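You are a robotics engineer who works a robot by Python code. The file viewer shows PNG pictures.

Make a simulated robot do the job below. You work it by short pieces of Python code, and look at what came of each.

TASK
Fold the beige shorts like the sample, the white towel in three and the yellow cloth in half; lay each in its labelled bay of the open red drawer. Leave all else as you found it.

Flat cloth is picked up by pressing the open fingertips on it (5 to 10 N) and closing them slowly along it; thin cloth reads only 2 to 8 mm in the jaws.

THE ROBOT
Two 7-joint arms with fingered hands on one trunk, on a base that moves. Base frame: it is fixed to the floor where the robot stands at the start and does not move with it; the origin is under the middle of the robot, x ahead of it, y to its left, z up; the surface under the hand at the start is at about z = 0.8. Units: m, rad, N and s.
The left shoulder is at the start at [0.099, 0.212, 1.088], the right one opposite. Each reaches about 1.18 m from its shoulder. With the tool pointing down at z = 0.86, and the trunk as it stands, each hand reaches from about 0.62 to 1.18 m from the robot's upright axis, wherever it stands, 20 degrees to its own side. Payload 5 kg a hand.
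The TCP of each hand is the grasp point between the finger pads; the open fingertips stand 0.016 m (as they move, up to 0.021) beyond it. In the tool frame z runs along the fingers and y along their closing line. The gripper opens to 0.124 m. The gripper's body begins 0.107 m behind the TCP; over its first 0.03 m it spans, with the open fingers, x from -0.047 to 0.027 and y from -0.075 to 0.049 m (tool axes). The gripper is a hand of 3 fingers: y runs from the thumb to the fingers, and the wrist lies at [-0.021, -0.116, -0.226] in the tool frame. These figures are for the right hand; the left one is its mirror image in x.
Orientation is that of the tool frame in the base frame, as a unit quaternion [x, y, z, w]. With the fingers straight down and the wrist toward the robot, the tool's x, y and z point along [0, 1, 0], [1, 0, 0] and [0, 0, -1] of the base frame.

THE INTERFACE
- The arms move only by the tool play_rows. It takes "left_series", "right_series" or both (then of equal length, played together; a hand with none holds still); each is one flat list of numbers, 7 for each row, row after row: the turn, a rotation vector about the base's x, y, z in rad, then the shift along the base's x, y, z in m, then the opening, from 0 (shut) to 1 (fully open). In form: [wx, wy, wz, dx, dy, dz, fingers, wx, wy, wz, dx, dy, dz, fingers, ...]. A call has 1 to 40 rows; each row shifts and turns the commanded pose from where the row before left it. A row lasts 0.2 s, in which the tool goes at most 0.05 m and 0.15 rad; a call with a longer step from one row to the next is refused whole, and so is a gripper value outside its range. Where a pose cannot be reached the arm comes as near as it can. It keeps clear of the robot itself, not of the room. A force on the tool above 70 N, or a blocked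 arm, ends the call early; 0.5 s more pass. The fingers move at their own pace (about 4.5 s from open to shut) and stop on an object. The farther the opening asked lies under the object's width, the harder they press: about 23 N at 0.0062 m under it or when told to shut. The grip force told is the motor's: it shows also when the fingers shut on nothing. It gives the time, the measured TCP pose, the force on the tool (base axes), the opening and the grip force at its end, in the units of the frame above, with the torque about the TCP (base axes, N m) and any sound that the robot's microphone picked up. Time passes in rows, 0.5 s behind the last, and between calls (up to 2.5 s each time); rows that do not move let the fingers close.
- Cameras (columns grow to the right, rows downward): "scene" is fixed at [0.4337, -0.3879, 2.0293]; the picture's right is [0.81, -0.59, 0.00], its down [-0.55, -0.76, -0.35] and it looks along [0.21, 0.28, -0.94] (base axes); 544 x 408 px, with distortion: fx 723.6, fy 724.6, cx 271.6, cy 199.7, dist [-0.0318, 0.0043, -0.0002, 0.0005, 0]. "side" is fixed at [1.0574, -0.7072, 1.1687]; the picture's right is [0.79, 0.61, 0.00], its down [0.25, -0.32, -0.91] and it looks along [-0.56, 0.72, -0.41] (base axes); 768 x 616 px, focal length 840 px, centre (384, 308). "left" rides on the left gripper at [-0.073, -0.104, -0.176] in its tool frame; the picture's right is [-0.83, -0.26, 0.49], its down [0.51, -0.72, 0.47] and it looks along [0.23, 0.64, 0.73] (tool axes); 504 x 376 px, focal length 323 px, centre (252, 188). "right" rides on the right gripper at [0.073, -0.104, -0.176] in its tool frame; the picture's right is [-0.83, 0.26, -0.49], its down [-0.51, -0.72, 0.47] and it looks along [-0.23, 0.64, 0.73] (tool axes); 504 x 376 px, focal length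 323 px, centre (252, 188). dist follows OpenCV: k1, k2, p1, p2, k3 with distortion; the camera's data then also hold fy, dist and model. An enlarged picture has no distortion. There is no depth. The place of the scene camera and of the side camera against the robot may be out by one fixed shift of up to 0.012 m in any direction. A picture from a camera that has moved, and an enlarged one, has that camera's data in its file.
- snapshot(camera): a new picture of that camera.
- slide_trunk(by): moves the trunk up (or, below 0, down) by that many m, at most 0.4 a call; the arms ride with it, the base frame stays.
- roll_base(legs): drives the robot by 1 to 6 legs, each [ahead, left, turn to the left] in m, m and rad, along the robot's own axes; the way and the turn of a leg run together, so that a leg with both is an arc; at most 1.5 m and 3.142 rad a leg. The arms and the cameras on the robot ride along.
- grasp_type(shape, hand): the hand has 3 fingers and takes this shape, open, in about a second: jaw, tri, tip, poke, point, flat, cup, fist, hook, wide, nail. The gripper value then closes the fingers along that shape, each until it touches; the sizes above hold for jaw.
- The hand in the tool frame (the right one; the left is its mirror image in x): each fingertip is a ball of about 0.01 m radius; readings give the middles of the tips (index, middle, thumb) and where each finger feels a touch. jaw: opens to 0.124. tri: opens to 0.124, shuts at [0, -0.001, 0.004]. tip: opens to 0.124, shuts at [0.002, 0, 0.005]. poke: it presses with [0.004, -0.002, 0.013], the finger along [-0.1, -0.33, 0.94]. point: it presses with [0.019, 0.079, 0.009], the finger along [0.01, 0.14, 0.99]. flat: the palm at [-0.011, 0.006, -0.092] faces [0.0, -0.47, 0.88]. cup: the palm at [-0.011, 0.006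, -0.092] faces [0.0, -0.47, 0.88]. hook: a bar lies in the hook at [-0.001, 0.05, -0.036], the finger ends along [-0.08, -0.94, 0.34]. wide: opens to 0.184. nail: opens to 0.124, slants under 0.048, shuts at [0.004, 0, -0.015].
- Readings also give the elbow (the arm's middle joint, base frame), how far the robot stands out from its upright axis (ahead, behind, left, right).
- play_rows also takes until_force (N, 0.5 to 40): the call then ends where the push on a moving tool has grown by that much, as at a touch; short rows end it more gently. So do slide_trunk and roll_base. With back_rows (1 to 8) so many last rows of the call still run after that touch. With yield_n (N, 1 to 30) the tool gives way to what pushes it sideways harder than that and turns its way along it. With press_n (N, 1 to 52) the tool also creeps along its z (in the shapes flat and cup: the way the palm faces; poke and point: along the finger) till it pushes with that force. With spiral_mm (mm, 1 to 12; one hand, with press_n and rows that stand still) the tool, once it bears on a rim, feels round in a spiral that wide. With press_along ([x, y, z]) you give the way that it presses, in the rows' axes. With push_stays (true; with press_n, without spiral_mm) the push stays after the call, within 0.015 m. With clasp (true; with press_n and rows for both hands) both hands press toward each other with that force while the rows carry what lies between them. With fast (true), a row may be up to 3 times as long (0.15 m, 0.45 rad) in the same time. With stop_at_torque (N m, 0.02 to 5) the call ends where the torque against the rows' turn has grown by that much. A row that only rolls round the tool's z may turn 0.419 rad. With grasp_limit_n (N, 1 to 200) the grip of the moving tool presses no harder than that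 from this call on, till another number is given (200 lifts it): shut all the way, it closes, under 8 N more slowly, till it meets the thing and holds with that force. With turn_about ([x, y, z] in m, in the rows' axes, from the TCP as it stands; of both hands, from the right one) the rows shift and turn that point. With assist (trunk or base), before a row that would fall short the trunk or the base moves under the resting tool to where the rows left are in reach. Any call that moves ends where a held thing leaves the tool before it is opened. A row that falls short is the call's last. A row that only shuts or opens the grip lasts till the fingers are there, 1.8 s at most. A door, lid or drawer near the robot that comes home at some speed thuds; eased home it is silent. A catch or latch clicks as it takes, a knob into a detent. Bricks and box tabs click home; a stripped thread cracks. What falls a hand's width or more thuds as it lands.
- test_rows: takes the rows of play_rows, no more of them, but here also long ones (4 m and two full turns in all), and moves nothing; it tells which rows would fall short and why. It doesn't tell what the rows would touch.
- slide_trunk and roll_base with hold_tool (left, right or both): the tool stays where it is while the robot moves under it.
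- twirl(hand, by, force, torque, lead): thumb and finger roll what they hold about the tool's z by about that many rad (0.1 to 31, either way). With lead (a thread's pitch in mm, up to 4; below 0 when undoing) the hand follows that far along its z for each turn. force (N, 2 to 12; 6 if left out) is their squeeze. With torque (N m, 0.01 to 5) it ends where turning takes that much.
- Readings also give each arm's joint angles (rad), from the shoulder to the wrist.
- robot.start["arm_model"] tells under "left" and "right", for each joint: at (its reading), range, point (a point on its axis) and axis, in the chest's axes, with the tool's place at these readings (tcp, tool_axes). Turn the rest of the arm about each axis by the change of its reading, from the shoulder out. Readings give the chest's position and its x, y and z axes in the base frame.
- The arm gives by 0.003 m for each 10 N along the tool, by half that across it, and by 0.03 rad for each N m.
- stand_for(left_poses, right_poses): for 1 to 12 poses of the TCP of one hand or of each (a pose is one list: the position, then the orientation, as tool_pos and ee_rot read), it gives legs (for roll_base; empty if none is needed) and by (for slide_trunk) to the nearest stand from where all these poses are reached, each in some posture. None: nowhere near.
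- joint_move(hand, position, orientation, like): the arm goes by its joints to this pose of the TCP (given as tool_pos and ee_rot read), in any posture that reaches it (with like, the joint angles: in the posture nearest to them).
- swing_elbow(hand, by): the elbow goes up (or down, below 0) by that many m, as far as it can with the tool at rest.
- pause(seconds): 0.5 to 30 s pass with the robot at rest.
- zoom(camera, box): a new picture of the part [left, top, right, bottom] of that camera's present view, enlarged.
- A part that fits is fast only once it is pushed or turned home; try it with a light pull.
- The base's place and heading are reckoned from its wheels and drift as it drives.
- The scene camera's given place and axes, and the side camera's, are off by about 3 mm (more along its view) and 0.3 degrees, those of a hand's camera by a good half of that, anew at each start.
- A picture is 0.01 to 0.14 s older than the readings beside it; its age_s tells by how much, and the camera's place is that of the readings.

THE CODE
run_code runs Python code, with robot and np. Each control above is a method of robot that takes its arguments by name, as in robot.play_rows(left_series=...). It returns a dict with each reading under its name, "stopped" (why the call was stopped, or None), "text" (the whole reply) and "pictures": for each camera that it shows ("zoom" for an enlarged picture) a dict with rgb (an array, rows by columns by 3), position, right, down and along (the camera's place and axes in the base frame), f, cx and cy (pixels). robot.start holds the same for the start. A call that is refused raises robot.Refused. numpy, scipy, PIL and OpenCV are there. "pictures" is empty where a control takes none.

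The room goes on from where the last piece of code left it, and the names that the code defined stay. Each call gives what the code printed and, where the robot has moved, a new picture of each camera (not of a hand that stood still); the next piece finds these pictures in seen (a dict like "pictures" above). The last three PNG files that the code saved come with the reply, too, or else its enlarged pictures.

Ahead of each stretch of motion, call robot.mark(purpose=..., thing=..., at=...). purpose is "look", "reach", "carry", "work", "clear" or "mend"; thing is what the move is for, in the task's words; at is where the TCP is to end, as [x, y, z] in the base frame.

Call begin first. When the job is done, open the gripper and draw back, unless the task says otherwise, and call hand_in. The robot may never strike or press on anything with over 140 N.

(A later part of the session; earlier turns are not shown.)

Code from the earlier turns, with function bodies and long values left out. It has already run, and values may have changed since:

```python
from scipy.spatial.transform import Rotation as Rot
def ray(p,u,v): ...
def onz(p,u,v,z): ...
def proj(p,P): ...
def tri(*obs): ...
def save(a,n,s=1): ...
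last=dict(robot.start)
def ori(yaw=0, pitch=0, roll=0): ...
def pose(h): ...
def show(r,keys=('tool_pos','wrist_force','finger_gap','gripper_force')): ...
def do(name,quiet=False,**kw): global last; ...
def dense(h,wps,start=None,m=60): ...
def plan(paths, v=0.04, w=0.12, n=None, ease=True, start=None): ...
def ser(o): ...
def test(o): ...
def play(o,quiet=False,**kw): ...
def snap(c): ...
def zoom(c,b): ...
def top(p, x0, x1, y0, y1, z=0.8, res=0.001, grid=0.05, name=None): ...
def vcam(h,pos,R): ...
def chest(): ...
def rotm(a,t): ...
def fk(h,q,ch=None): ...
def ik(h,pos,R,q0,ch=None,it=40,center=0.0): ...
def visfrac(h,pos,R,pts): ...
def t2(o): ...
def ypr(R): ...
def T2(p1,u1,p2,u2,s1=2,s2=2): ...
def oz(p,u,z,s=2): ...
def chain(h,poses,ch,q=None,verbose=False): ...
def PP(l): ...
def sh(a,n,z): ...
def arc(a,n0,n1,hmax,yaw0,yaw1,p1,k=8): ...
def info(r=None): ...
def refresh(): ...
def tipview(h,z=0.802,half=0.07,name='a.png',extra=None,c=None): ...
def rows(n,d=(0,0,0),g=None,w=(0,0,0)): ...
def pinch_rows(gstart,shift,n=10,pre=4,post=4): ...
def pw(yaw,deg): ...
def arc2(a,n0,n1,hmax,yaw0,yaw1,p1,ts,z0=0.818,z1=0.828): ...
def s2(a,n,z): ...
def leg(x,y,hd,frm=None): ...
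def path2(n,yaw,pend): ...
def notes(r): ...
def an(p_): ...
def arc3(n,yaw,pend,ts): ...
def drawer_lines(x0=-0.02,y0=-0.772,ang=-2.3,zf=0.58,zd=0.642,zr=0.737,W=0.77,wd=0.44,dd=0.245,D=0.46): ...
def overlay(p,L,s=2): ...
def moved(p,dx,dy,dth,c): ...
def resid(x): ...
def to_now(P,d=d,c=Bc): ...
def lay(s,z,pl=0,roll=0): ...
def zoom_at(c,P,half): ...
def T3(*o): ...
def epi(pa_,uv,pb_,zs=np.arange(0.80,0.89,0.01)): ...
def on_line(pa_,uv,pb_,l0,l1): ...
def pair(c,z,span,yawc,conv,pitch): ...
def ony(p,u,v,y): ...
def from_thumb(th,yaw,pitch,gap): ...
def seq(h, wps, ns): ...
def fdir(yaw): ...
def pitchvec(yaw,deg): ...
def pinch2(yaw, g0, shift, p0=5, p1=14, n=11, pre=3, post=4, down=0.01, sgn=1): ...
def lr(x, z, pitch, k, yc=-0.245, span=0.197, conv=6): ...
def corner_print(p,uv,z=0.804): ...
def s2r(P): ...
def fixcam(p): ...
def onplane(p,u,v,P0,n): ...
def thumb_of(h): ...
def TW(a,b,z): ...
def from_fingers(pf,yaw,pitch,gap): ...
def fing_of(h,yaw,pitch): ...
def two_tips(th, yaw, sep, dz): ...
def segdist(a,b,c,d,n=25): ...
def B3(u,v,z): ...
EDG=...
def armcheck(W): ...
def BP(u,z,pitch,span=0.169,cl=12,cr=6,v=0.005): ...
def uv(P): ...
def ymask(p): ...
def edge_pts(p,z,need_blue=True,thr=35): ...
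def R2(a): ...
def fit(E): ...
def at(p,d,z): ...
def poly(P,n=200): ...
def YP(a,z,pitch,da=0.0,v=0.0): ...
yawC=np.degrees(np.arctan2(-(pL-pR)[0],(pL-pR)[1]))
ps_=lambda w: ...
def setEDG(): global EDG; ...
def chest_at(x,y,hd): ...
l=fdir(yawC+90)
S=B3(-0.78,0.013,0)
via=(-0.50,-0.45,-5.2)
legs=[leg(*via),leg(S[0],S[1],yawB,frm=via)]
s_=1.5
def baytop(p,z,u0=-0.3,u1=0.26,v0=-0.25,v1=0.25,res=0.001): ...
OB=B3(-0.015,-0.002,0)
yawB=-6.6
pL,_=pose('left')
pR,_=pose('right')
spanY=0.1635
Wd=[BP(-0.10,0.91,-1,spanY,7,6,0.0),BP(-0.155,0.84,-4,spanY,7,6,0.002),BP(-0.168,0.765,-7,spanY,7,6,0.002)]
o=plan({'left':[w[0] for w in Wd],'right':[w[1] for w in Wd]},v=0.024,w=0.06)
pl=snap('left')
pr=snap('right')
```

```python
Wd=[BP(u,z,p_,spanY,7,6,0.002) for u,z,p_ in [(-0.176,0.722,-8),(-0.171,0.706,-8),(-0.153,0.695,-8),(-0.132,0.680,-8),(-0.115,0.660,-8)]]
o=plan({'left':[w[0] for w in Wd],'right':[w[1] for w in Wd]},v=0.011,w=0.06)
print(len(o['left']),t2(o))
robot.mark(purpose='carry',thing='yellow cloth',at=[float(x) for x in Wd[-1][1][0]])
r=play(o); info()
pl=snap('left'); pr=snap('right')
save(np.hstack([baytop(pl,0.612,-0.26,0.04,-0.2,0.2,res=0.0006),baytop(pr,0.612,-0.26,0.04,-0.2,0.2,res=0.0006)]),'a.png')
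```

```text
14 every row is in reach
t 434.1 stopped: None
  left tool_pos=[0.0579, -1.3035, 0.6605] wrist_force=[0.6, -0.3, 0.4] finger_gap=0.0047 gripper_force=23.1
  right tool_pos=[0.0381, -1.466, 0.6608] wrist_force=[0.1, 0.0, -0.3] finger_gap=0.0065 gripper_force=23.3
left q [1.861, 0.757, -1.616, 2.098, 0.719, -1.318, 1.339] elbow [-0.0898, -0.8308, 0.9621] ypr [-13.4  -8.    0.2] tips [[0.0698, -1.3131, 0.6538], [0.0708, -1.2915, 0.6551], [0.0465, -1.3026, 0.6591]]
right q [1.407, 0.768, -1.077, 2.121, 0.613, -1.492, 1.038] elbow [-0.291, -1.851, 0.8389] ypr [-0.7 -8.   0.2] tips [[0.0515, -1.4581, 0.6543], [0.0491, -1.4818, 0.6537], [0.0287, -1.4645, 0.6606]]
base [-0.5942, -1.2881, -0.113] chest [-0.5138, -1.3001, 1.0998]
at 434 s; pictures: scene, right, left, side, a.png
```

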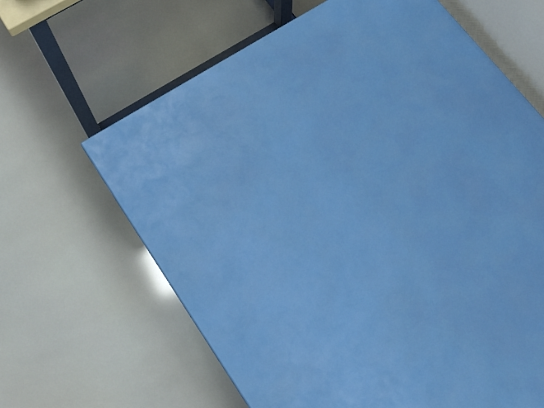

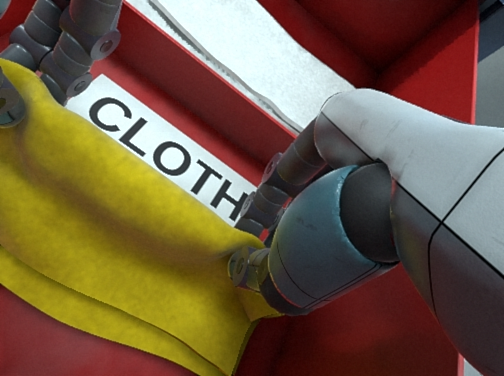

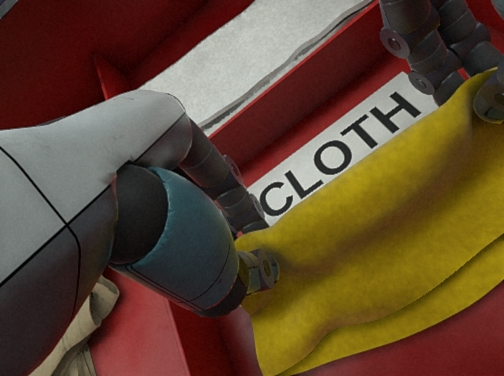

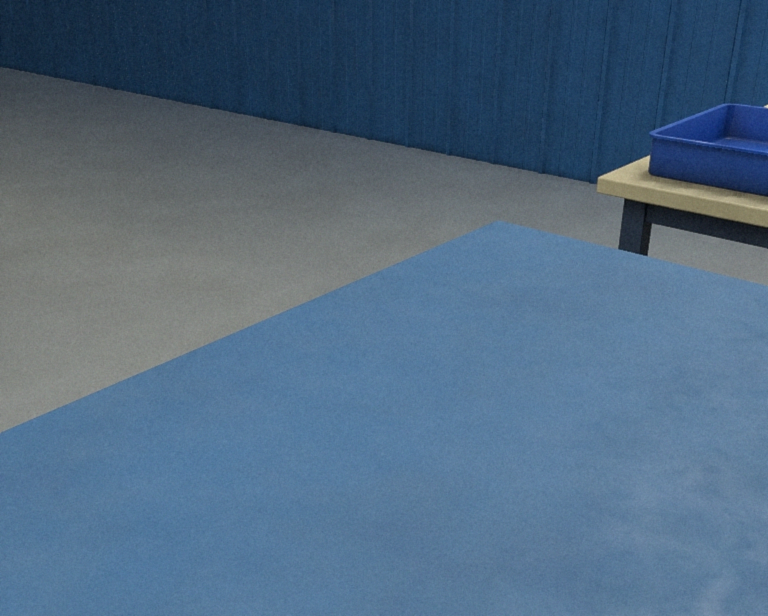

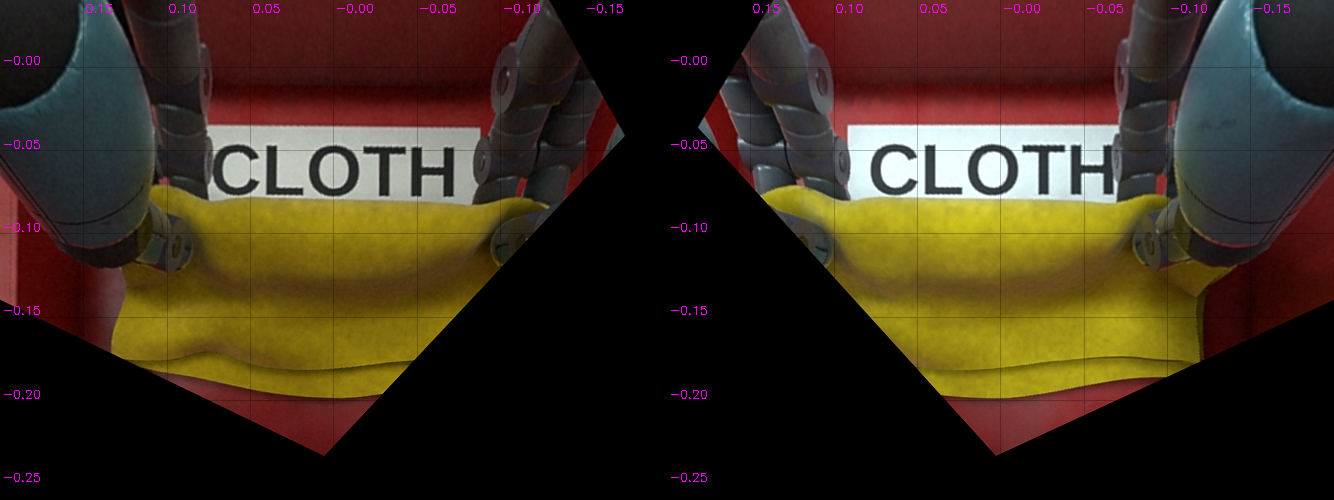

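```python
Wd=[BP(u,z,p_,spanY,7,6,0.002) for u,z,p_ in [(-0.106,0.645,-8),(-0.101,0.628,-8)]]
o=plan({'left':[w[0] for w in Wd],'right':[w[1] for w in Wd]},v=0.007,w=0.06)
robot.mark(purpose='carry',thing='yellow cloth',at=[float(x) for x in Wd[-1][1][0]])
r=play(o,until_force=2.5); info(); print(uv(pose('left')[0]),uv(pose('right')[0]))
pl=snap('left'); pr=snap('right')
save(np.hstack([baytop(pl,0.612,-0.26,0.04,-0.2,0.2,res=0.0006),baytop(pr,0.612,-0.26,0.04,-0.2,0.2,res=0.0006)]),'a.png')
```

```text
t 436.2 stopped: None
  left tool_pos=[0.0712, -1.3058, 0.6284] wrist_force=[0.5, -0.4, 0.3] finger_gap=0.0047 gripper_force=22.9
  right tool_pos=[0.053, -1.4681, 0.6279] wrist_force=[0.0, -0.2, 0.0] finger_gap=0.0065 gripper_force=23.2
left q [1.833, 0.742, -1.637, 2.032, 0.693, -1.255, 1.319] elbow [-0.091, -0.837, 0.949] ypr [-14.   -8.2  -0.3] tips [[0.083, -1.3156, 0.6217], [0.0842, -1.294, 0.6229], [0.0598, -1.3048, 0.627]]
right q [1.379, 0.749, -1.093, 2.054, 0.567, -1.435, 1.016] elbow [-0.2929, -1.8429, 0.827] ypr [-0.7 -7.7 -0.1] tips [[0.0665, -1.4602, 0.6214], [0.0641, -1.484, 0.621], [0.0436, -1.4666, 0.6277]]
base [-0.5942, -1.2881, -0.113] chest [-0.5137, -1.3002, 1.0995]
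[-0.101  0.084  0.628] [-0.1   -0.08   0.628]
at 436 s; pictures: scene, right, left, side, a.png
```

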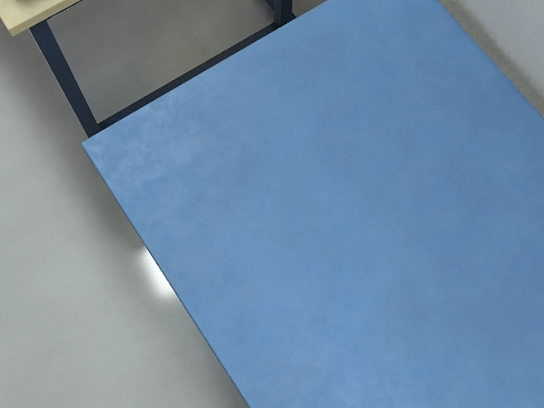

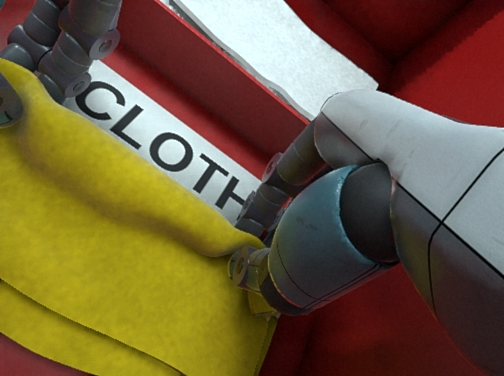

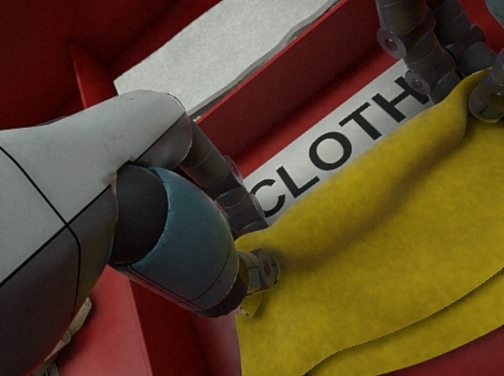

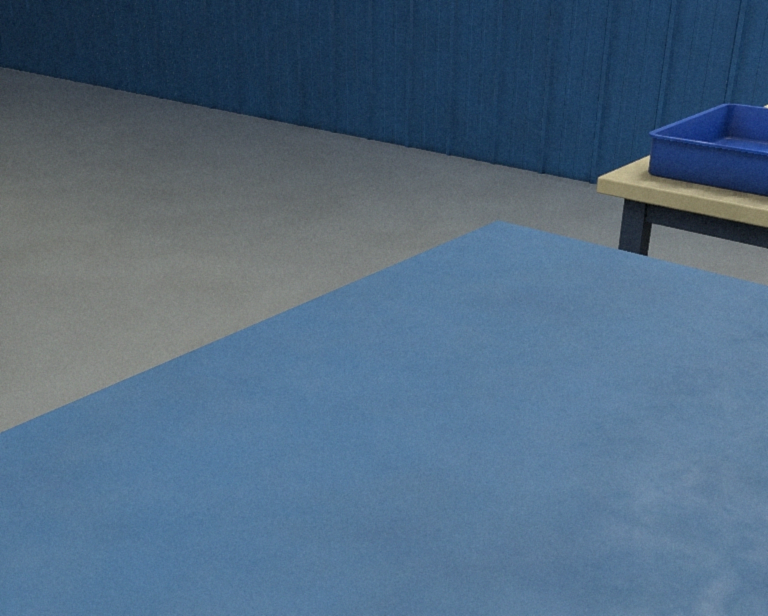

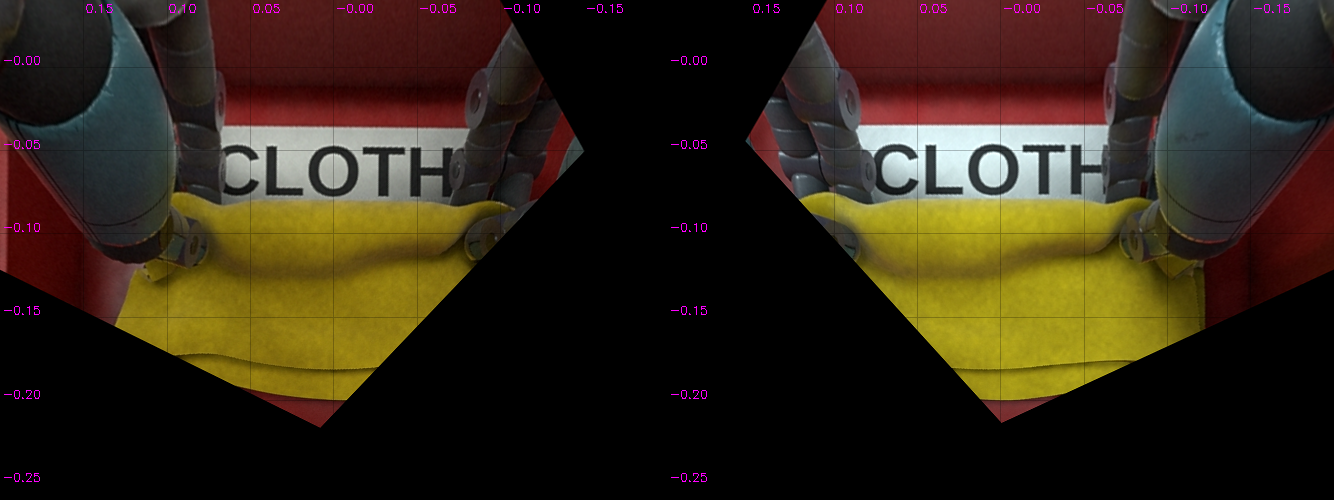

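```python
yl_,yr_=yawB-7,yawB+6
WW=[]
for gap_,p_,dz in ((0.02,-4,0.001),(0.042,1,0.005),(0.05,2,0.035),(0.05,2,0.09)):
    ww=[]
    for h,yw in (('left',yl_),('right',yr_)):
        pp_,R=pose(h); th=pp_+R.apply([0,-0.012,0.0037])
        ww.append(from_thumb(th+[0,0,dz]-0.003*fdir(yw),yw,p_,gap_))
    WW.append(ww); print([uv(w[0]) for w in ww],uv(ww[1][0]+ww[1][1].apply([0,gap_/2+0.01,0.005])))
armcheck(WW[:2])
for h in ('left','right'):
    _,_,_,pt=fk(h,np.array(last[h+'_joint angles'])); print(h,uv(pt[3]),uv(pt[5]),{k:round(float(segdist(pt[3],pt[5],*s_).min()),3) for k,s_ in EDG.items()})
```

```text
[array([-0.096,  0.083,  0.63 ]), array([-0.095, -0.079,  0.629])] [-0.076 -0.077  0.623]
[array([-0.085,  0.082,  0.636]), array([-0.084, -0.078,  0.635])] [-0.054 -0.075  0.631]
[array([-0.081,  0.081,  0.666]), array([-0.081, -0.078,  0.666])] [-0.046 -0.074  0.662]
[array([-0.081,  0.081,  0.721]), array([-0.081, -0.078,  0.721])] [-0.046 -0.074  0.717]
left [ 0.08 -1.31  0.63] q [ 1.82  0.75 -1.64  2.06  0.59 -1.25  1.37] elbow [-0.09 -0.83  0.95] wrist [-0.02 -1.26  0.86] {'rimR': (0.424, 0.302), 'panel': (0.132, 0.119), 'table': (0.415, 0.374)}
left [ 0.09 -1.31  0.64] q [ 1.81  0.75 -1.65  2.07  0.49 -1.25  1.4 ] elbow [-0.1  -0.83  0.94] wrist [-0.02 -1.26  0.86] {'rimR': (0.424, 0.302), 'panel': (0.128, 0.112), 'table': (0.422, 0.383)}
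right [ 0.06 -1.47  0.63] q [ 1.36  0.76 -1.1   2.07  0.5  -1.4   1.04] elbow [-0.3  -1.85  0.82] wrist [-0.04 -1.49  0.86] {'rimR': (0.128, 0.117), 'panel': (0.11, 0.101), 'table': (0.435, 0.374)}
right [ 0.07 -1.47  0.64] q [ 1.35  0.77 -1.1   2.09  0.41 -1.36  1.06] elbow [-0.31 -1.85  0.82] wrist [-0.05 -1.49  0.86] {'rimR': (0.127, 0.114), 'panel': (0.109, 0.097), 'table': (0.443, 0.383)}
left [-0.316  0.531  0.95 ] [-0.18   0.117  0.868] {'rimR': 0.305, 'panel': 0.13, 'table': 0.363}
right [-0.401 -0.492  0.826] [-0.182 -0.109  0.867] {'rimR': 0.121, 'panel': 0.105, 'table': 0.366}
at 436 s; pictures: none, as the robot has not moved
```

```python
o={h:np.vstack([seq(h,[w[i] for w in WW],[4,5,3,3])]) for i,h in enumerate(('left','right'))}
print(t2(o))
robot.mark(purpose='clear',thing='yellow cloth',at=[float(x) for x in WW[-1][1][0]])
r=play(o); info()
pl=snap('left'); pr=snap('right')
save(np.hstack([baytop(pl,0.612,-0.26,0.04,-0.2,0.2,res=0.0006),baytop(pr,0.612,-0.26,0.04,-0.2,0.2,res=0.0006)]),'a.png')
```

```text
every row is in reach
t 439.7 stopped: None
  left tool_pos=[0.0904, -1.3102, 0.7212] wrist_force=[0.7, -0.4, -0.2] finger_gap=0.0473 gripper_force=0.1
  right tool_pos=[0.0727, -1.4685, 0.7205] wrist_force=[0.0, 0.0, -0.2] finger_gap=0.0488 gripper_force=0.0
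left q [1.901, 0.778, -1.576, 2.155, 0.606, -1.333, 1.372] elbow [-0.09, -0.824, 0.9788] ypr [-13.4   2.   -0. ] tips [[0.1227, -1.3268, 0.7173], [0.1288, -1.3021, 0.7181], [0.0569, -1.301, 0.7157]]
right q [1.447, 0.778, -1.04, 2.169, 0.524, -1.47, 1.042] elbow [-0.2829, -1.856, 0.853] ypr [-0.3  1.8  0.2] tips [[0.1069, -1.4594, 0.7168], [0.1076, -1.4833, 0.7167], [0.0371, -1.4683, 0.7162]]
base [-0.5942, -1.2881, -0.113] chest [-0.5136, -1.3001, 1.0997]
at 440 s; pictures: scene, right, left, side, a.png
```

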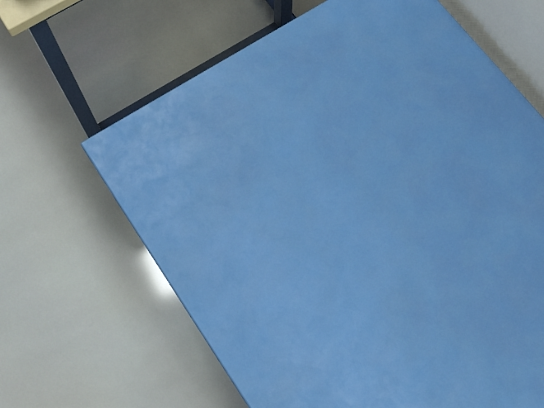

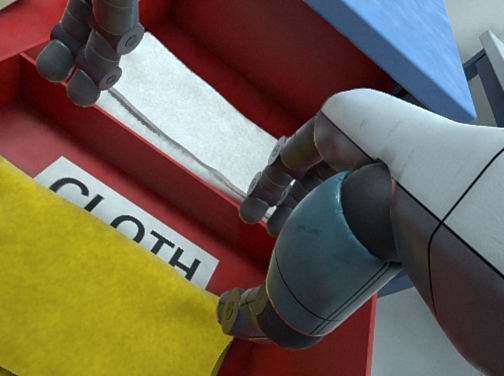

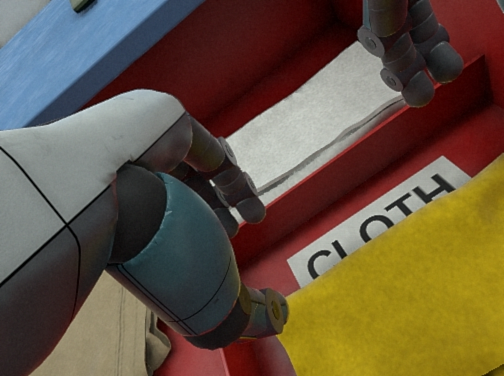

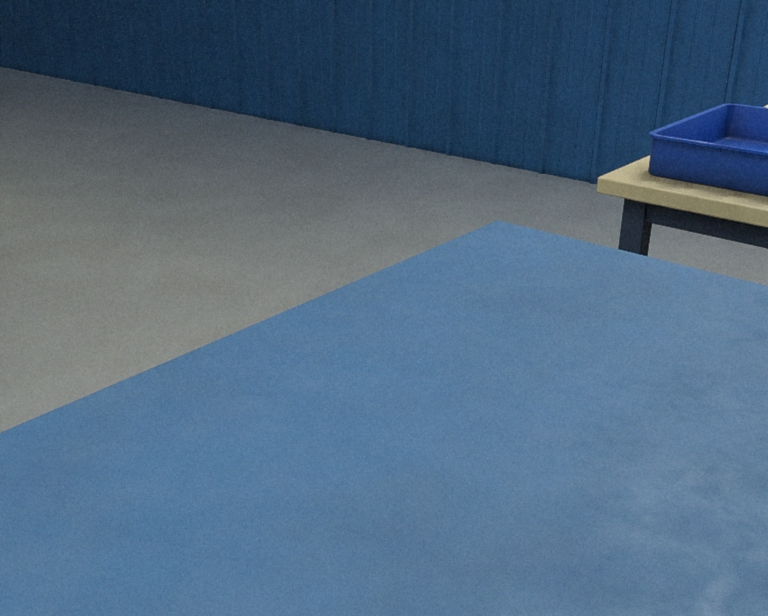

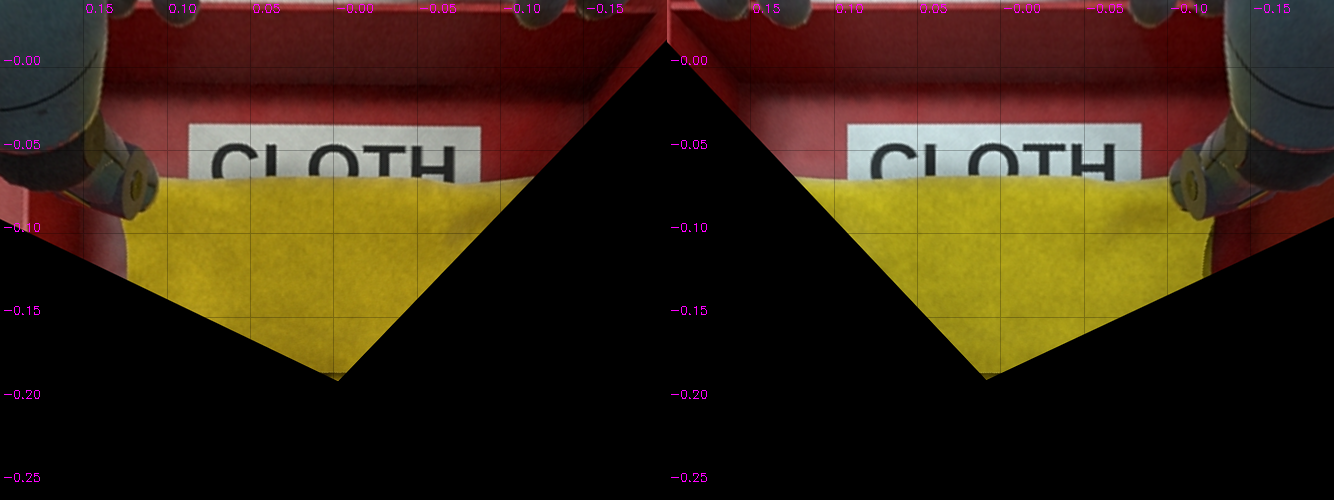

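```python
Wd=[BP(-0.11,0.80,-2,0.165,7,6,0.002),BP(-0.155,0.89,-7,0.20,7,6,0.01)]
gs_=[0.6,0.85]
o=plan({'left':[(w[0][0],w[0][1],g_) for w,g_ in zip(Wd,gs_)],'right':[(w[1][0],w[1][1],g_) for w,g_ in zip(Wd,gs_)]},v=0.025,w=0.06)
print(len(o['left']),t2(o))
robot.mark(purpose='clear',thing='yellow cloth',at=[float(x) for x in Wd[-1][1][0]])
r=play(o); info()
pl=snap('left'); pr=snap('right')
save(np.hstack([baytop(pl,0.612,-0.28,0.24,-0.22,0.22,res=0.0007),baytop(pr,0.612,-0.28,0.24,-0.22,0.22,res=0.0007)]),'a.png')
```

```text
10 every row is in reach
t 442.1 stopped: None
  left tool_pos=[0.0208, -1.2729, 0.8897] wrist_force=[1.1, -0.1, 0.4] finger_gap=0.0998 gripper_force=0.1
  right tool_pos=[-0.0034, -1.4721, 0.8899] wrist_force=[-0.1, 0.1, -0.2] finger_gap=0.0999 gripper_force=0.1
left q [2.149, 0.862, -1.412, 2.311, 1.122, -1.543, 1.304] elbow [-0.0981, -0.7921, 1.0761] ypr [-13.7  -7.   -0.2] tips [[0.0756, -1.2951, 0.8771], [0.0803, -1.2727, 0.8776], [-0.038, -1.2587, 0.8927]]
right q [1.759, 0.81, -0.965, 2.321, 1.014, -1.794, 1.143] elbow [-0.236, -1.874, 0.956] ypr [-0.6 -7.1 -0.1] tips [[0.0559, -1.4636, 0.8772], [0.0551, -1.4894, 0.8773], [-0.0645, -1.4713, 0.893]]
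base [-0.5943, -1.2881, -0.113] chest [-0.5137, -1.3001, 1.1001]
at 442 s; pictures: scene, right, left, side, a.png
```

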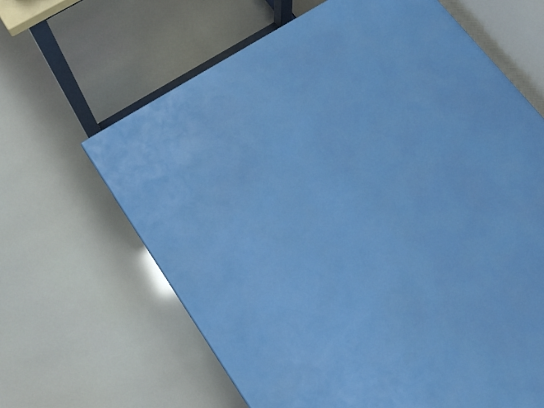

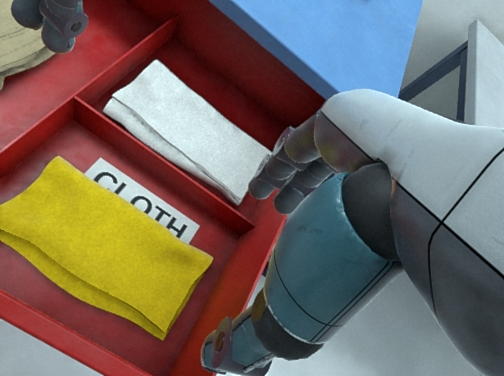

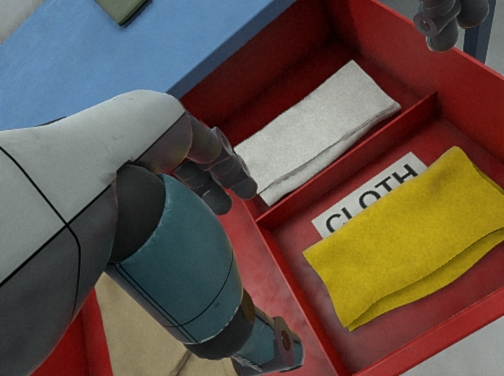

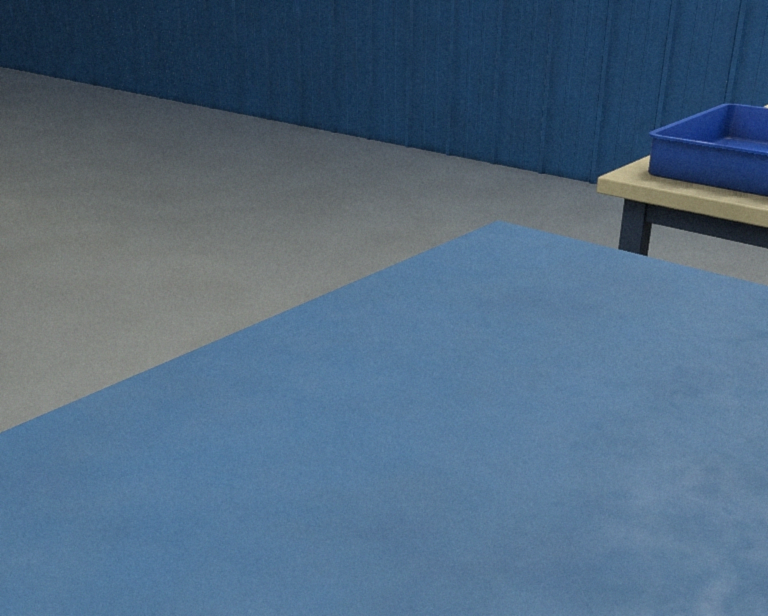

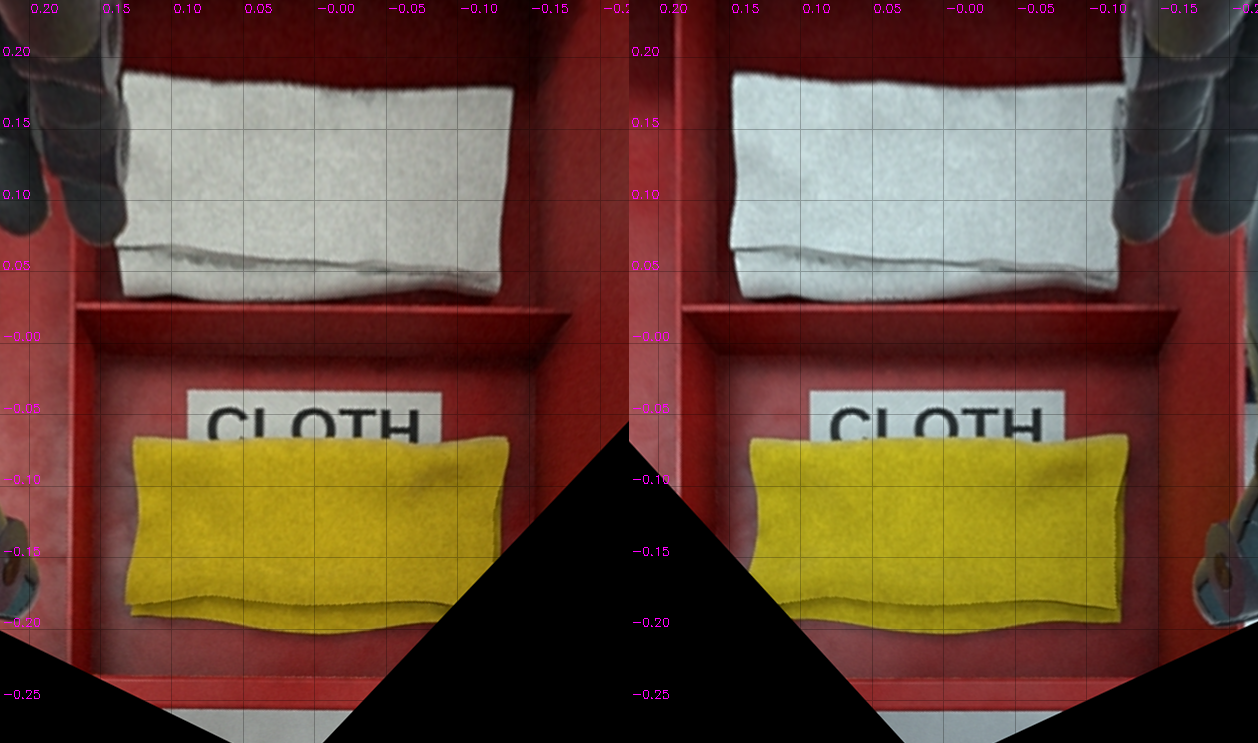

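```python
z1=zoom('right',[0,130,280,340]); save(z1['rgb'],'a.png',1.6)
z2=zoom('left',[40,220,250,376]); z3=zoom('right',[0,0,160,120]); z4=zoom('left',[40,0,240,150])
save(np.hstack([z2['rgb'][:370],z3['rgb'][:370],z4['rgb'][:370]]),'b.png')
print(last['text'][:700])
```

```text
clock: 442.1
left_tool_pos: [0.0208, -1.2729, 0.8897]
left_ee_rot: [0.785, 0.617, -0.039, -0.047]
left_wrist_force: [1.1, -0.1, 0.4]
left_torque: [0.02, 0.18, -0.04]
left_finger_gap: 0.0998
left_gripper_force: 0.1
left_shape: jaw
left_fingertips: [[-0.0086, 0.0596, 0.0054], [0.0143, 0.0588, 0.0049], [-0.0001, -0.0604, 0.0044]]
left_joint angles: [2.149, 0.862, -1.412, 2.311, 1.122, -1.543, 1.304]
left_elbow: [-0.0981, -0.7921, 1.0761]
right_tool_pos: [-0.0034, -1.4721, 0.8899]
right_ee_rot: [0.709, 0.702, -0.044, -0.043]
right_wrist_force: [-0.1, 0.1, -0.2]
right_torque: [-0.03, -0.02, 0.0]
right_finger_gap: 0.0999
right_gripper_force: 0.1
right_shape: jaw
right_fingertips: [[0.0091, 0.0603,
at 442 s; pictures: a.png, b.png
```

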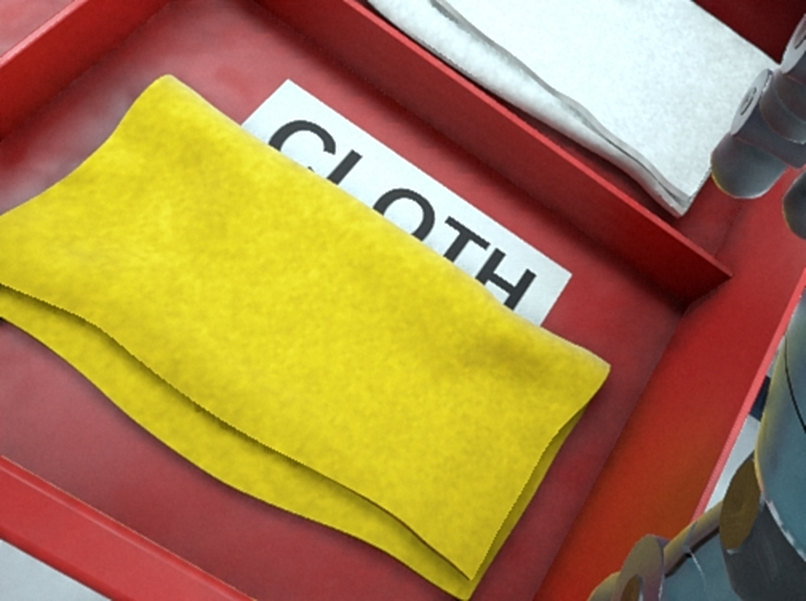

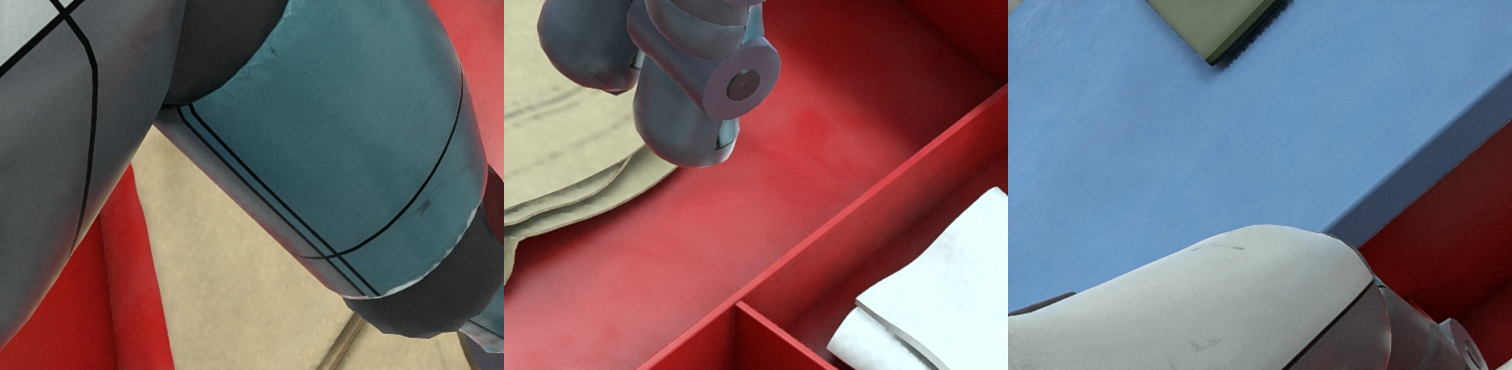

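Request:
hand_in()

```text
Handed in.
```

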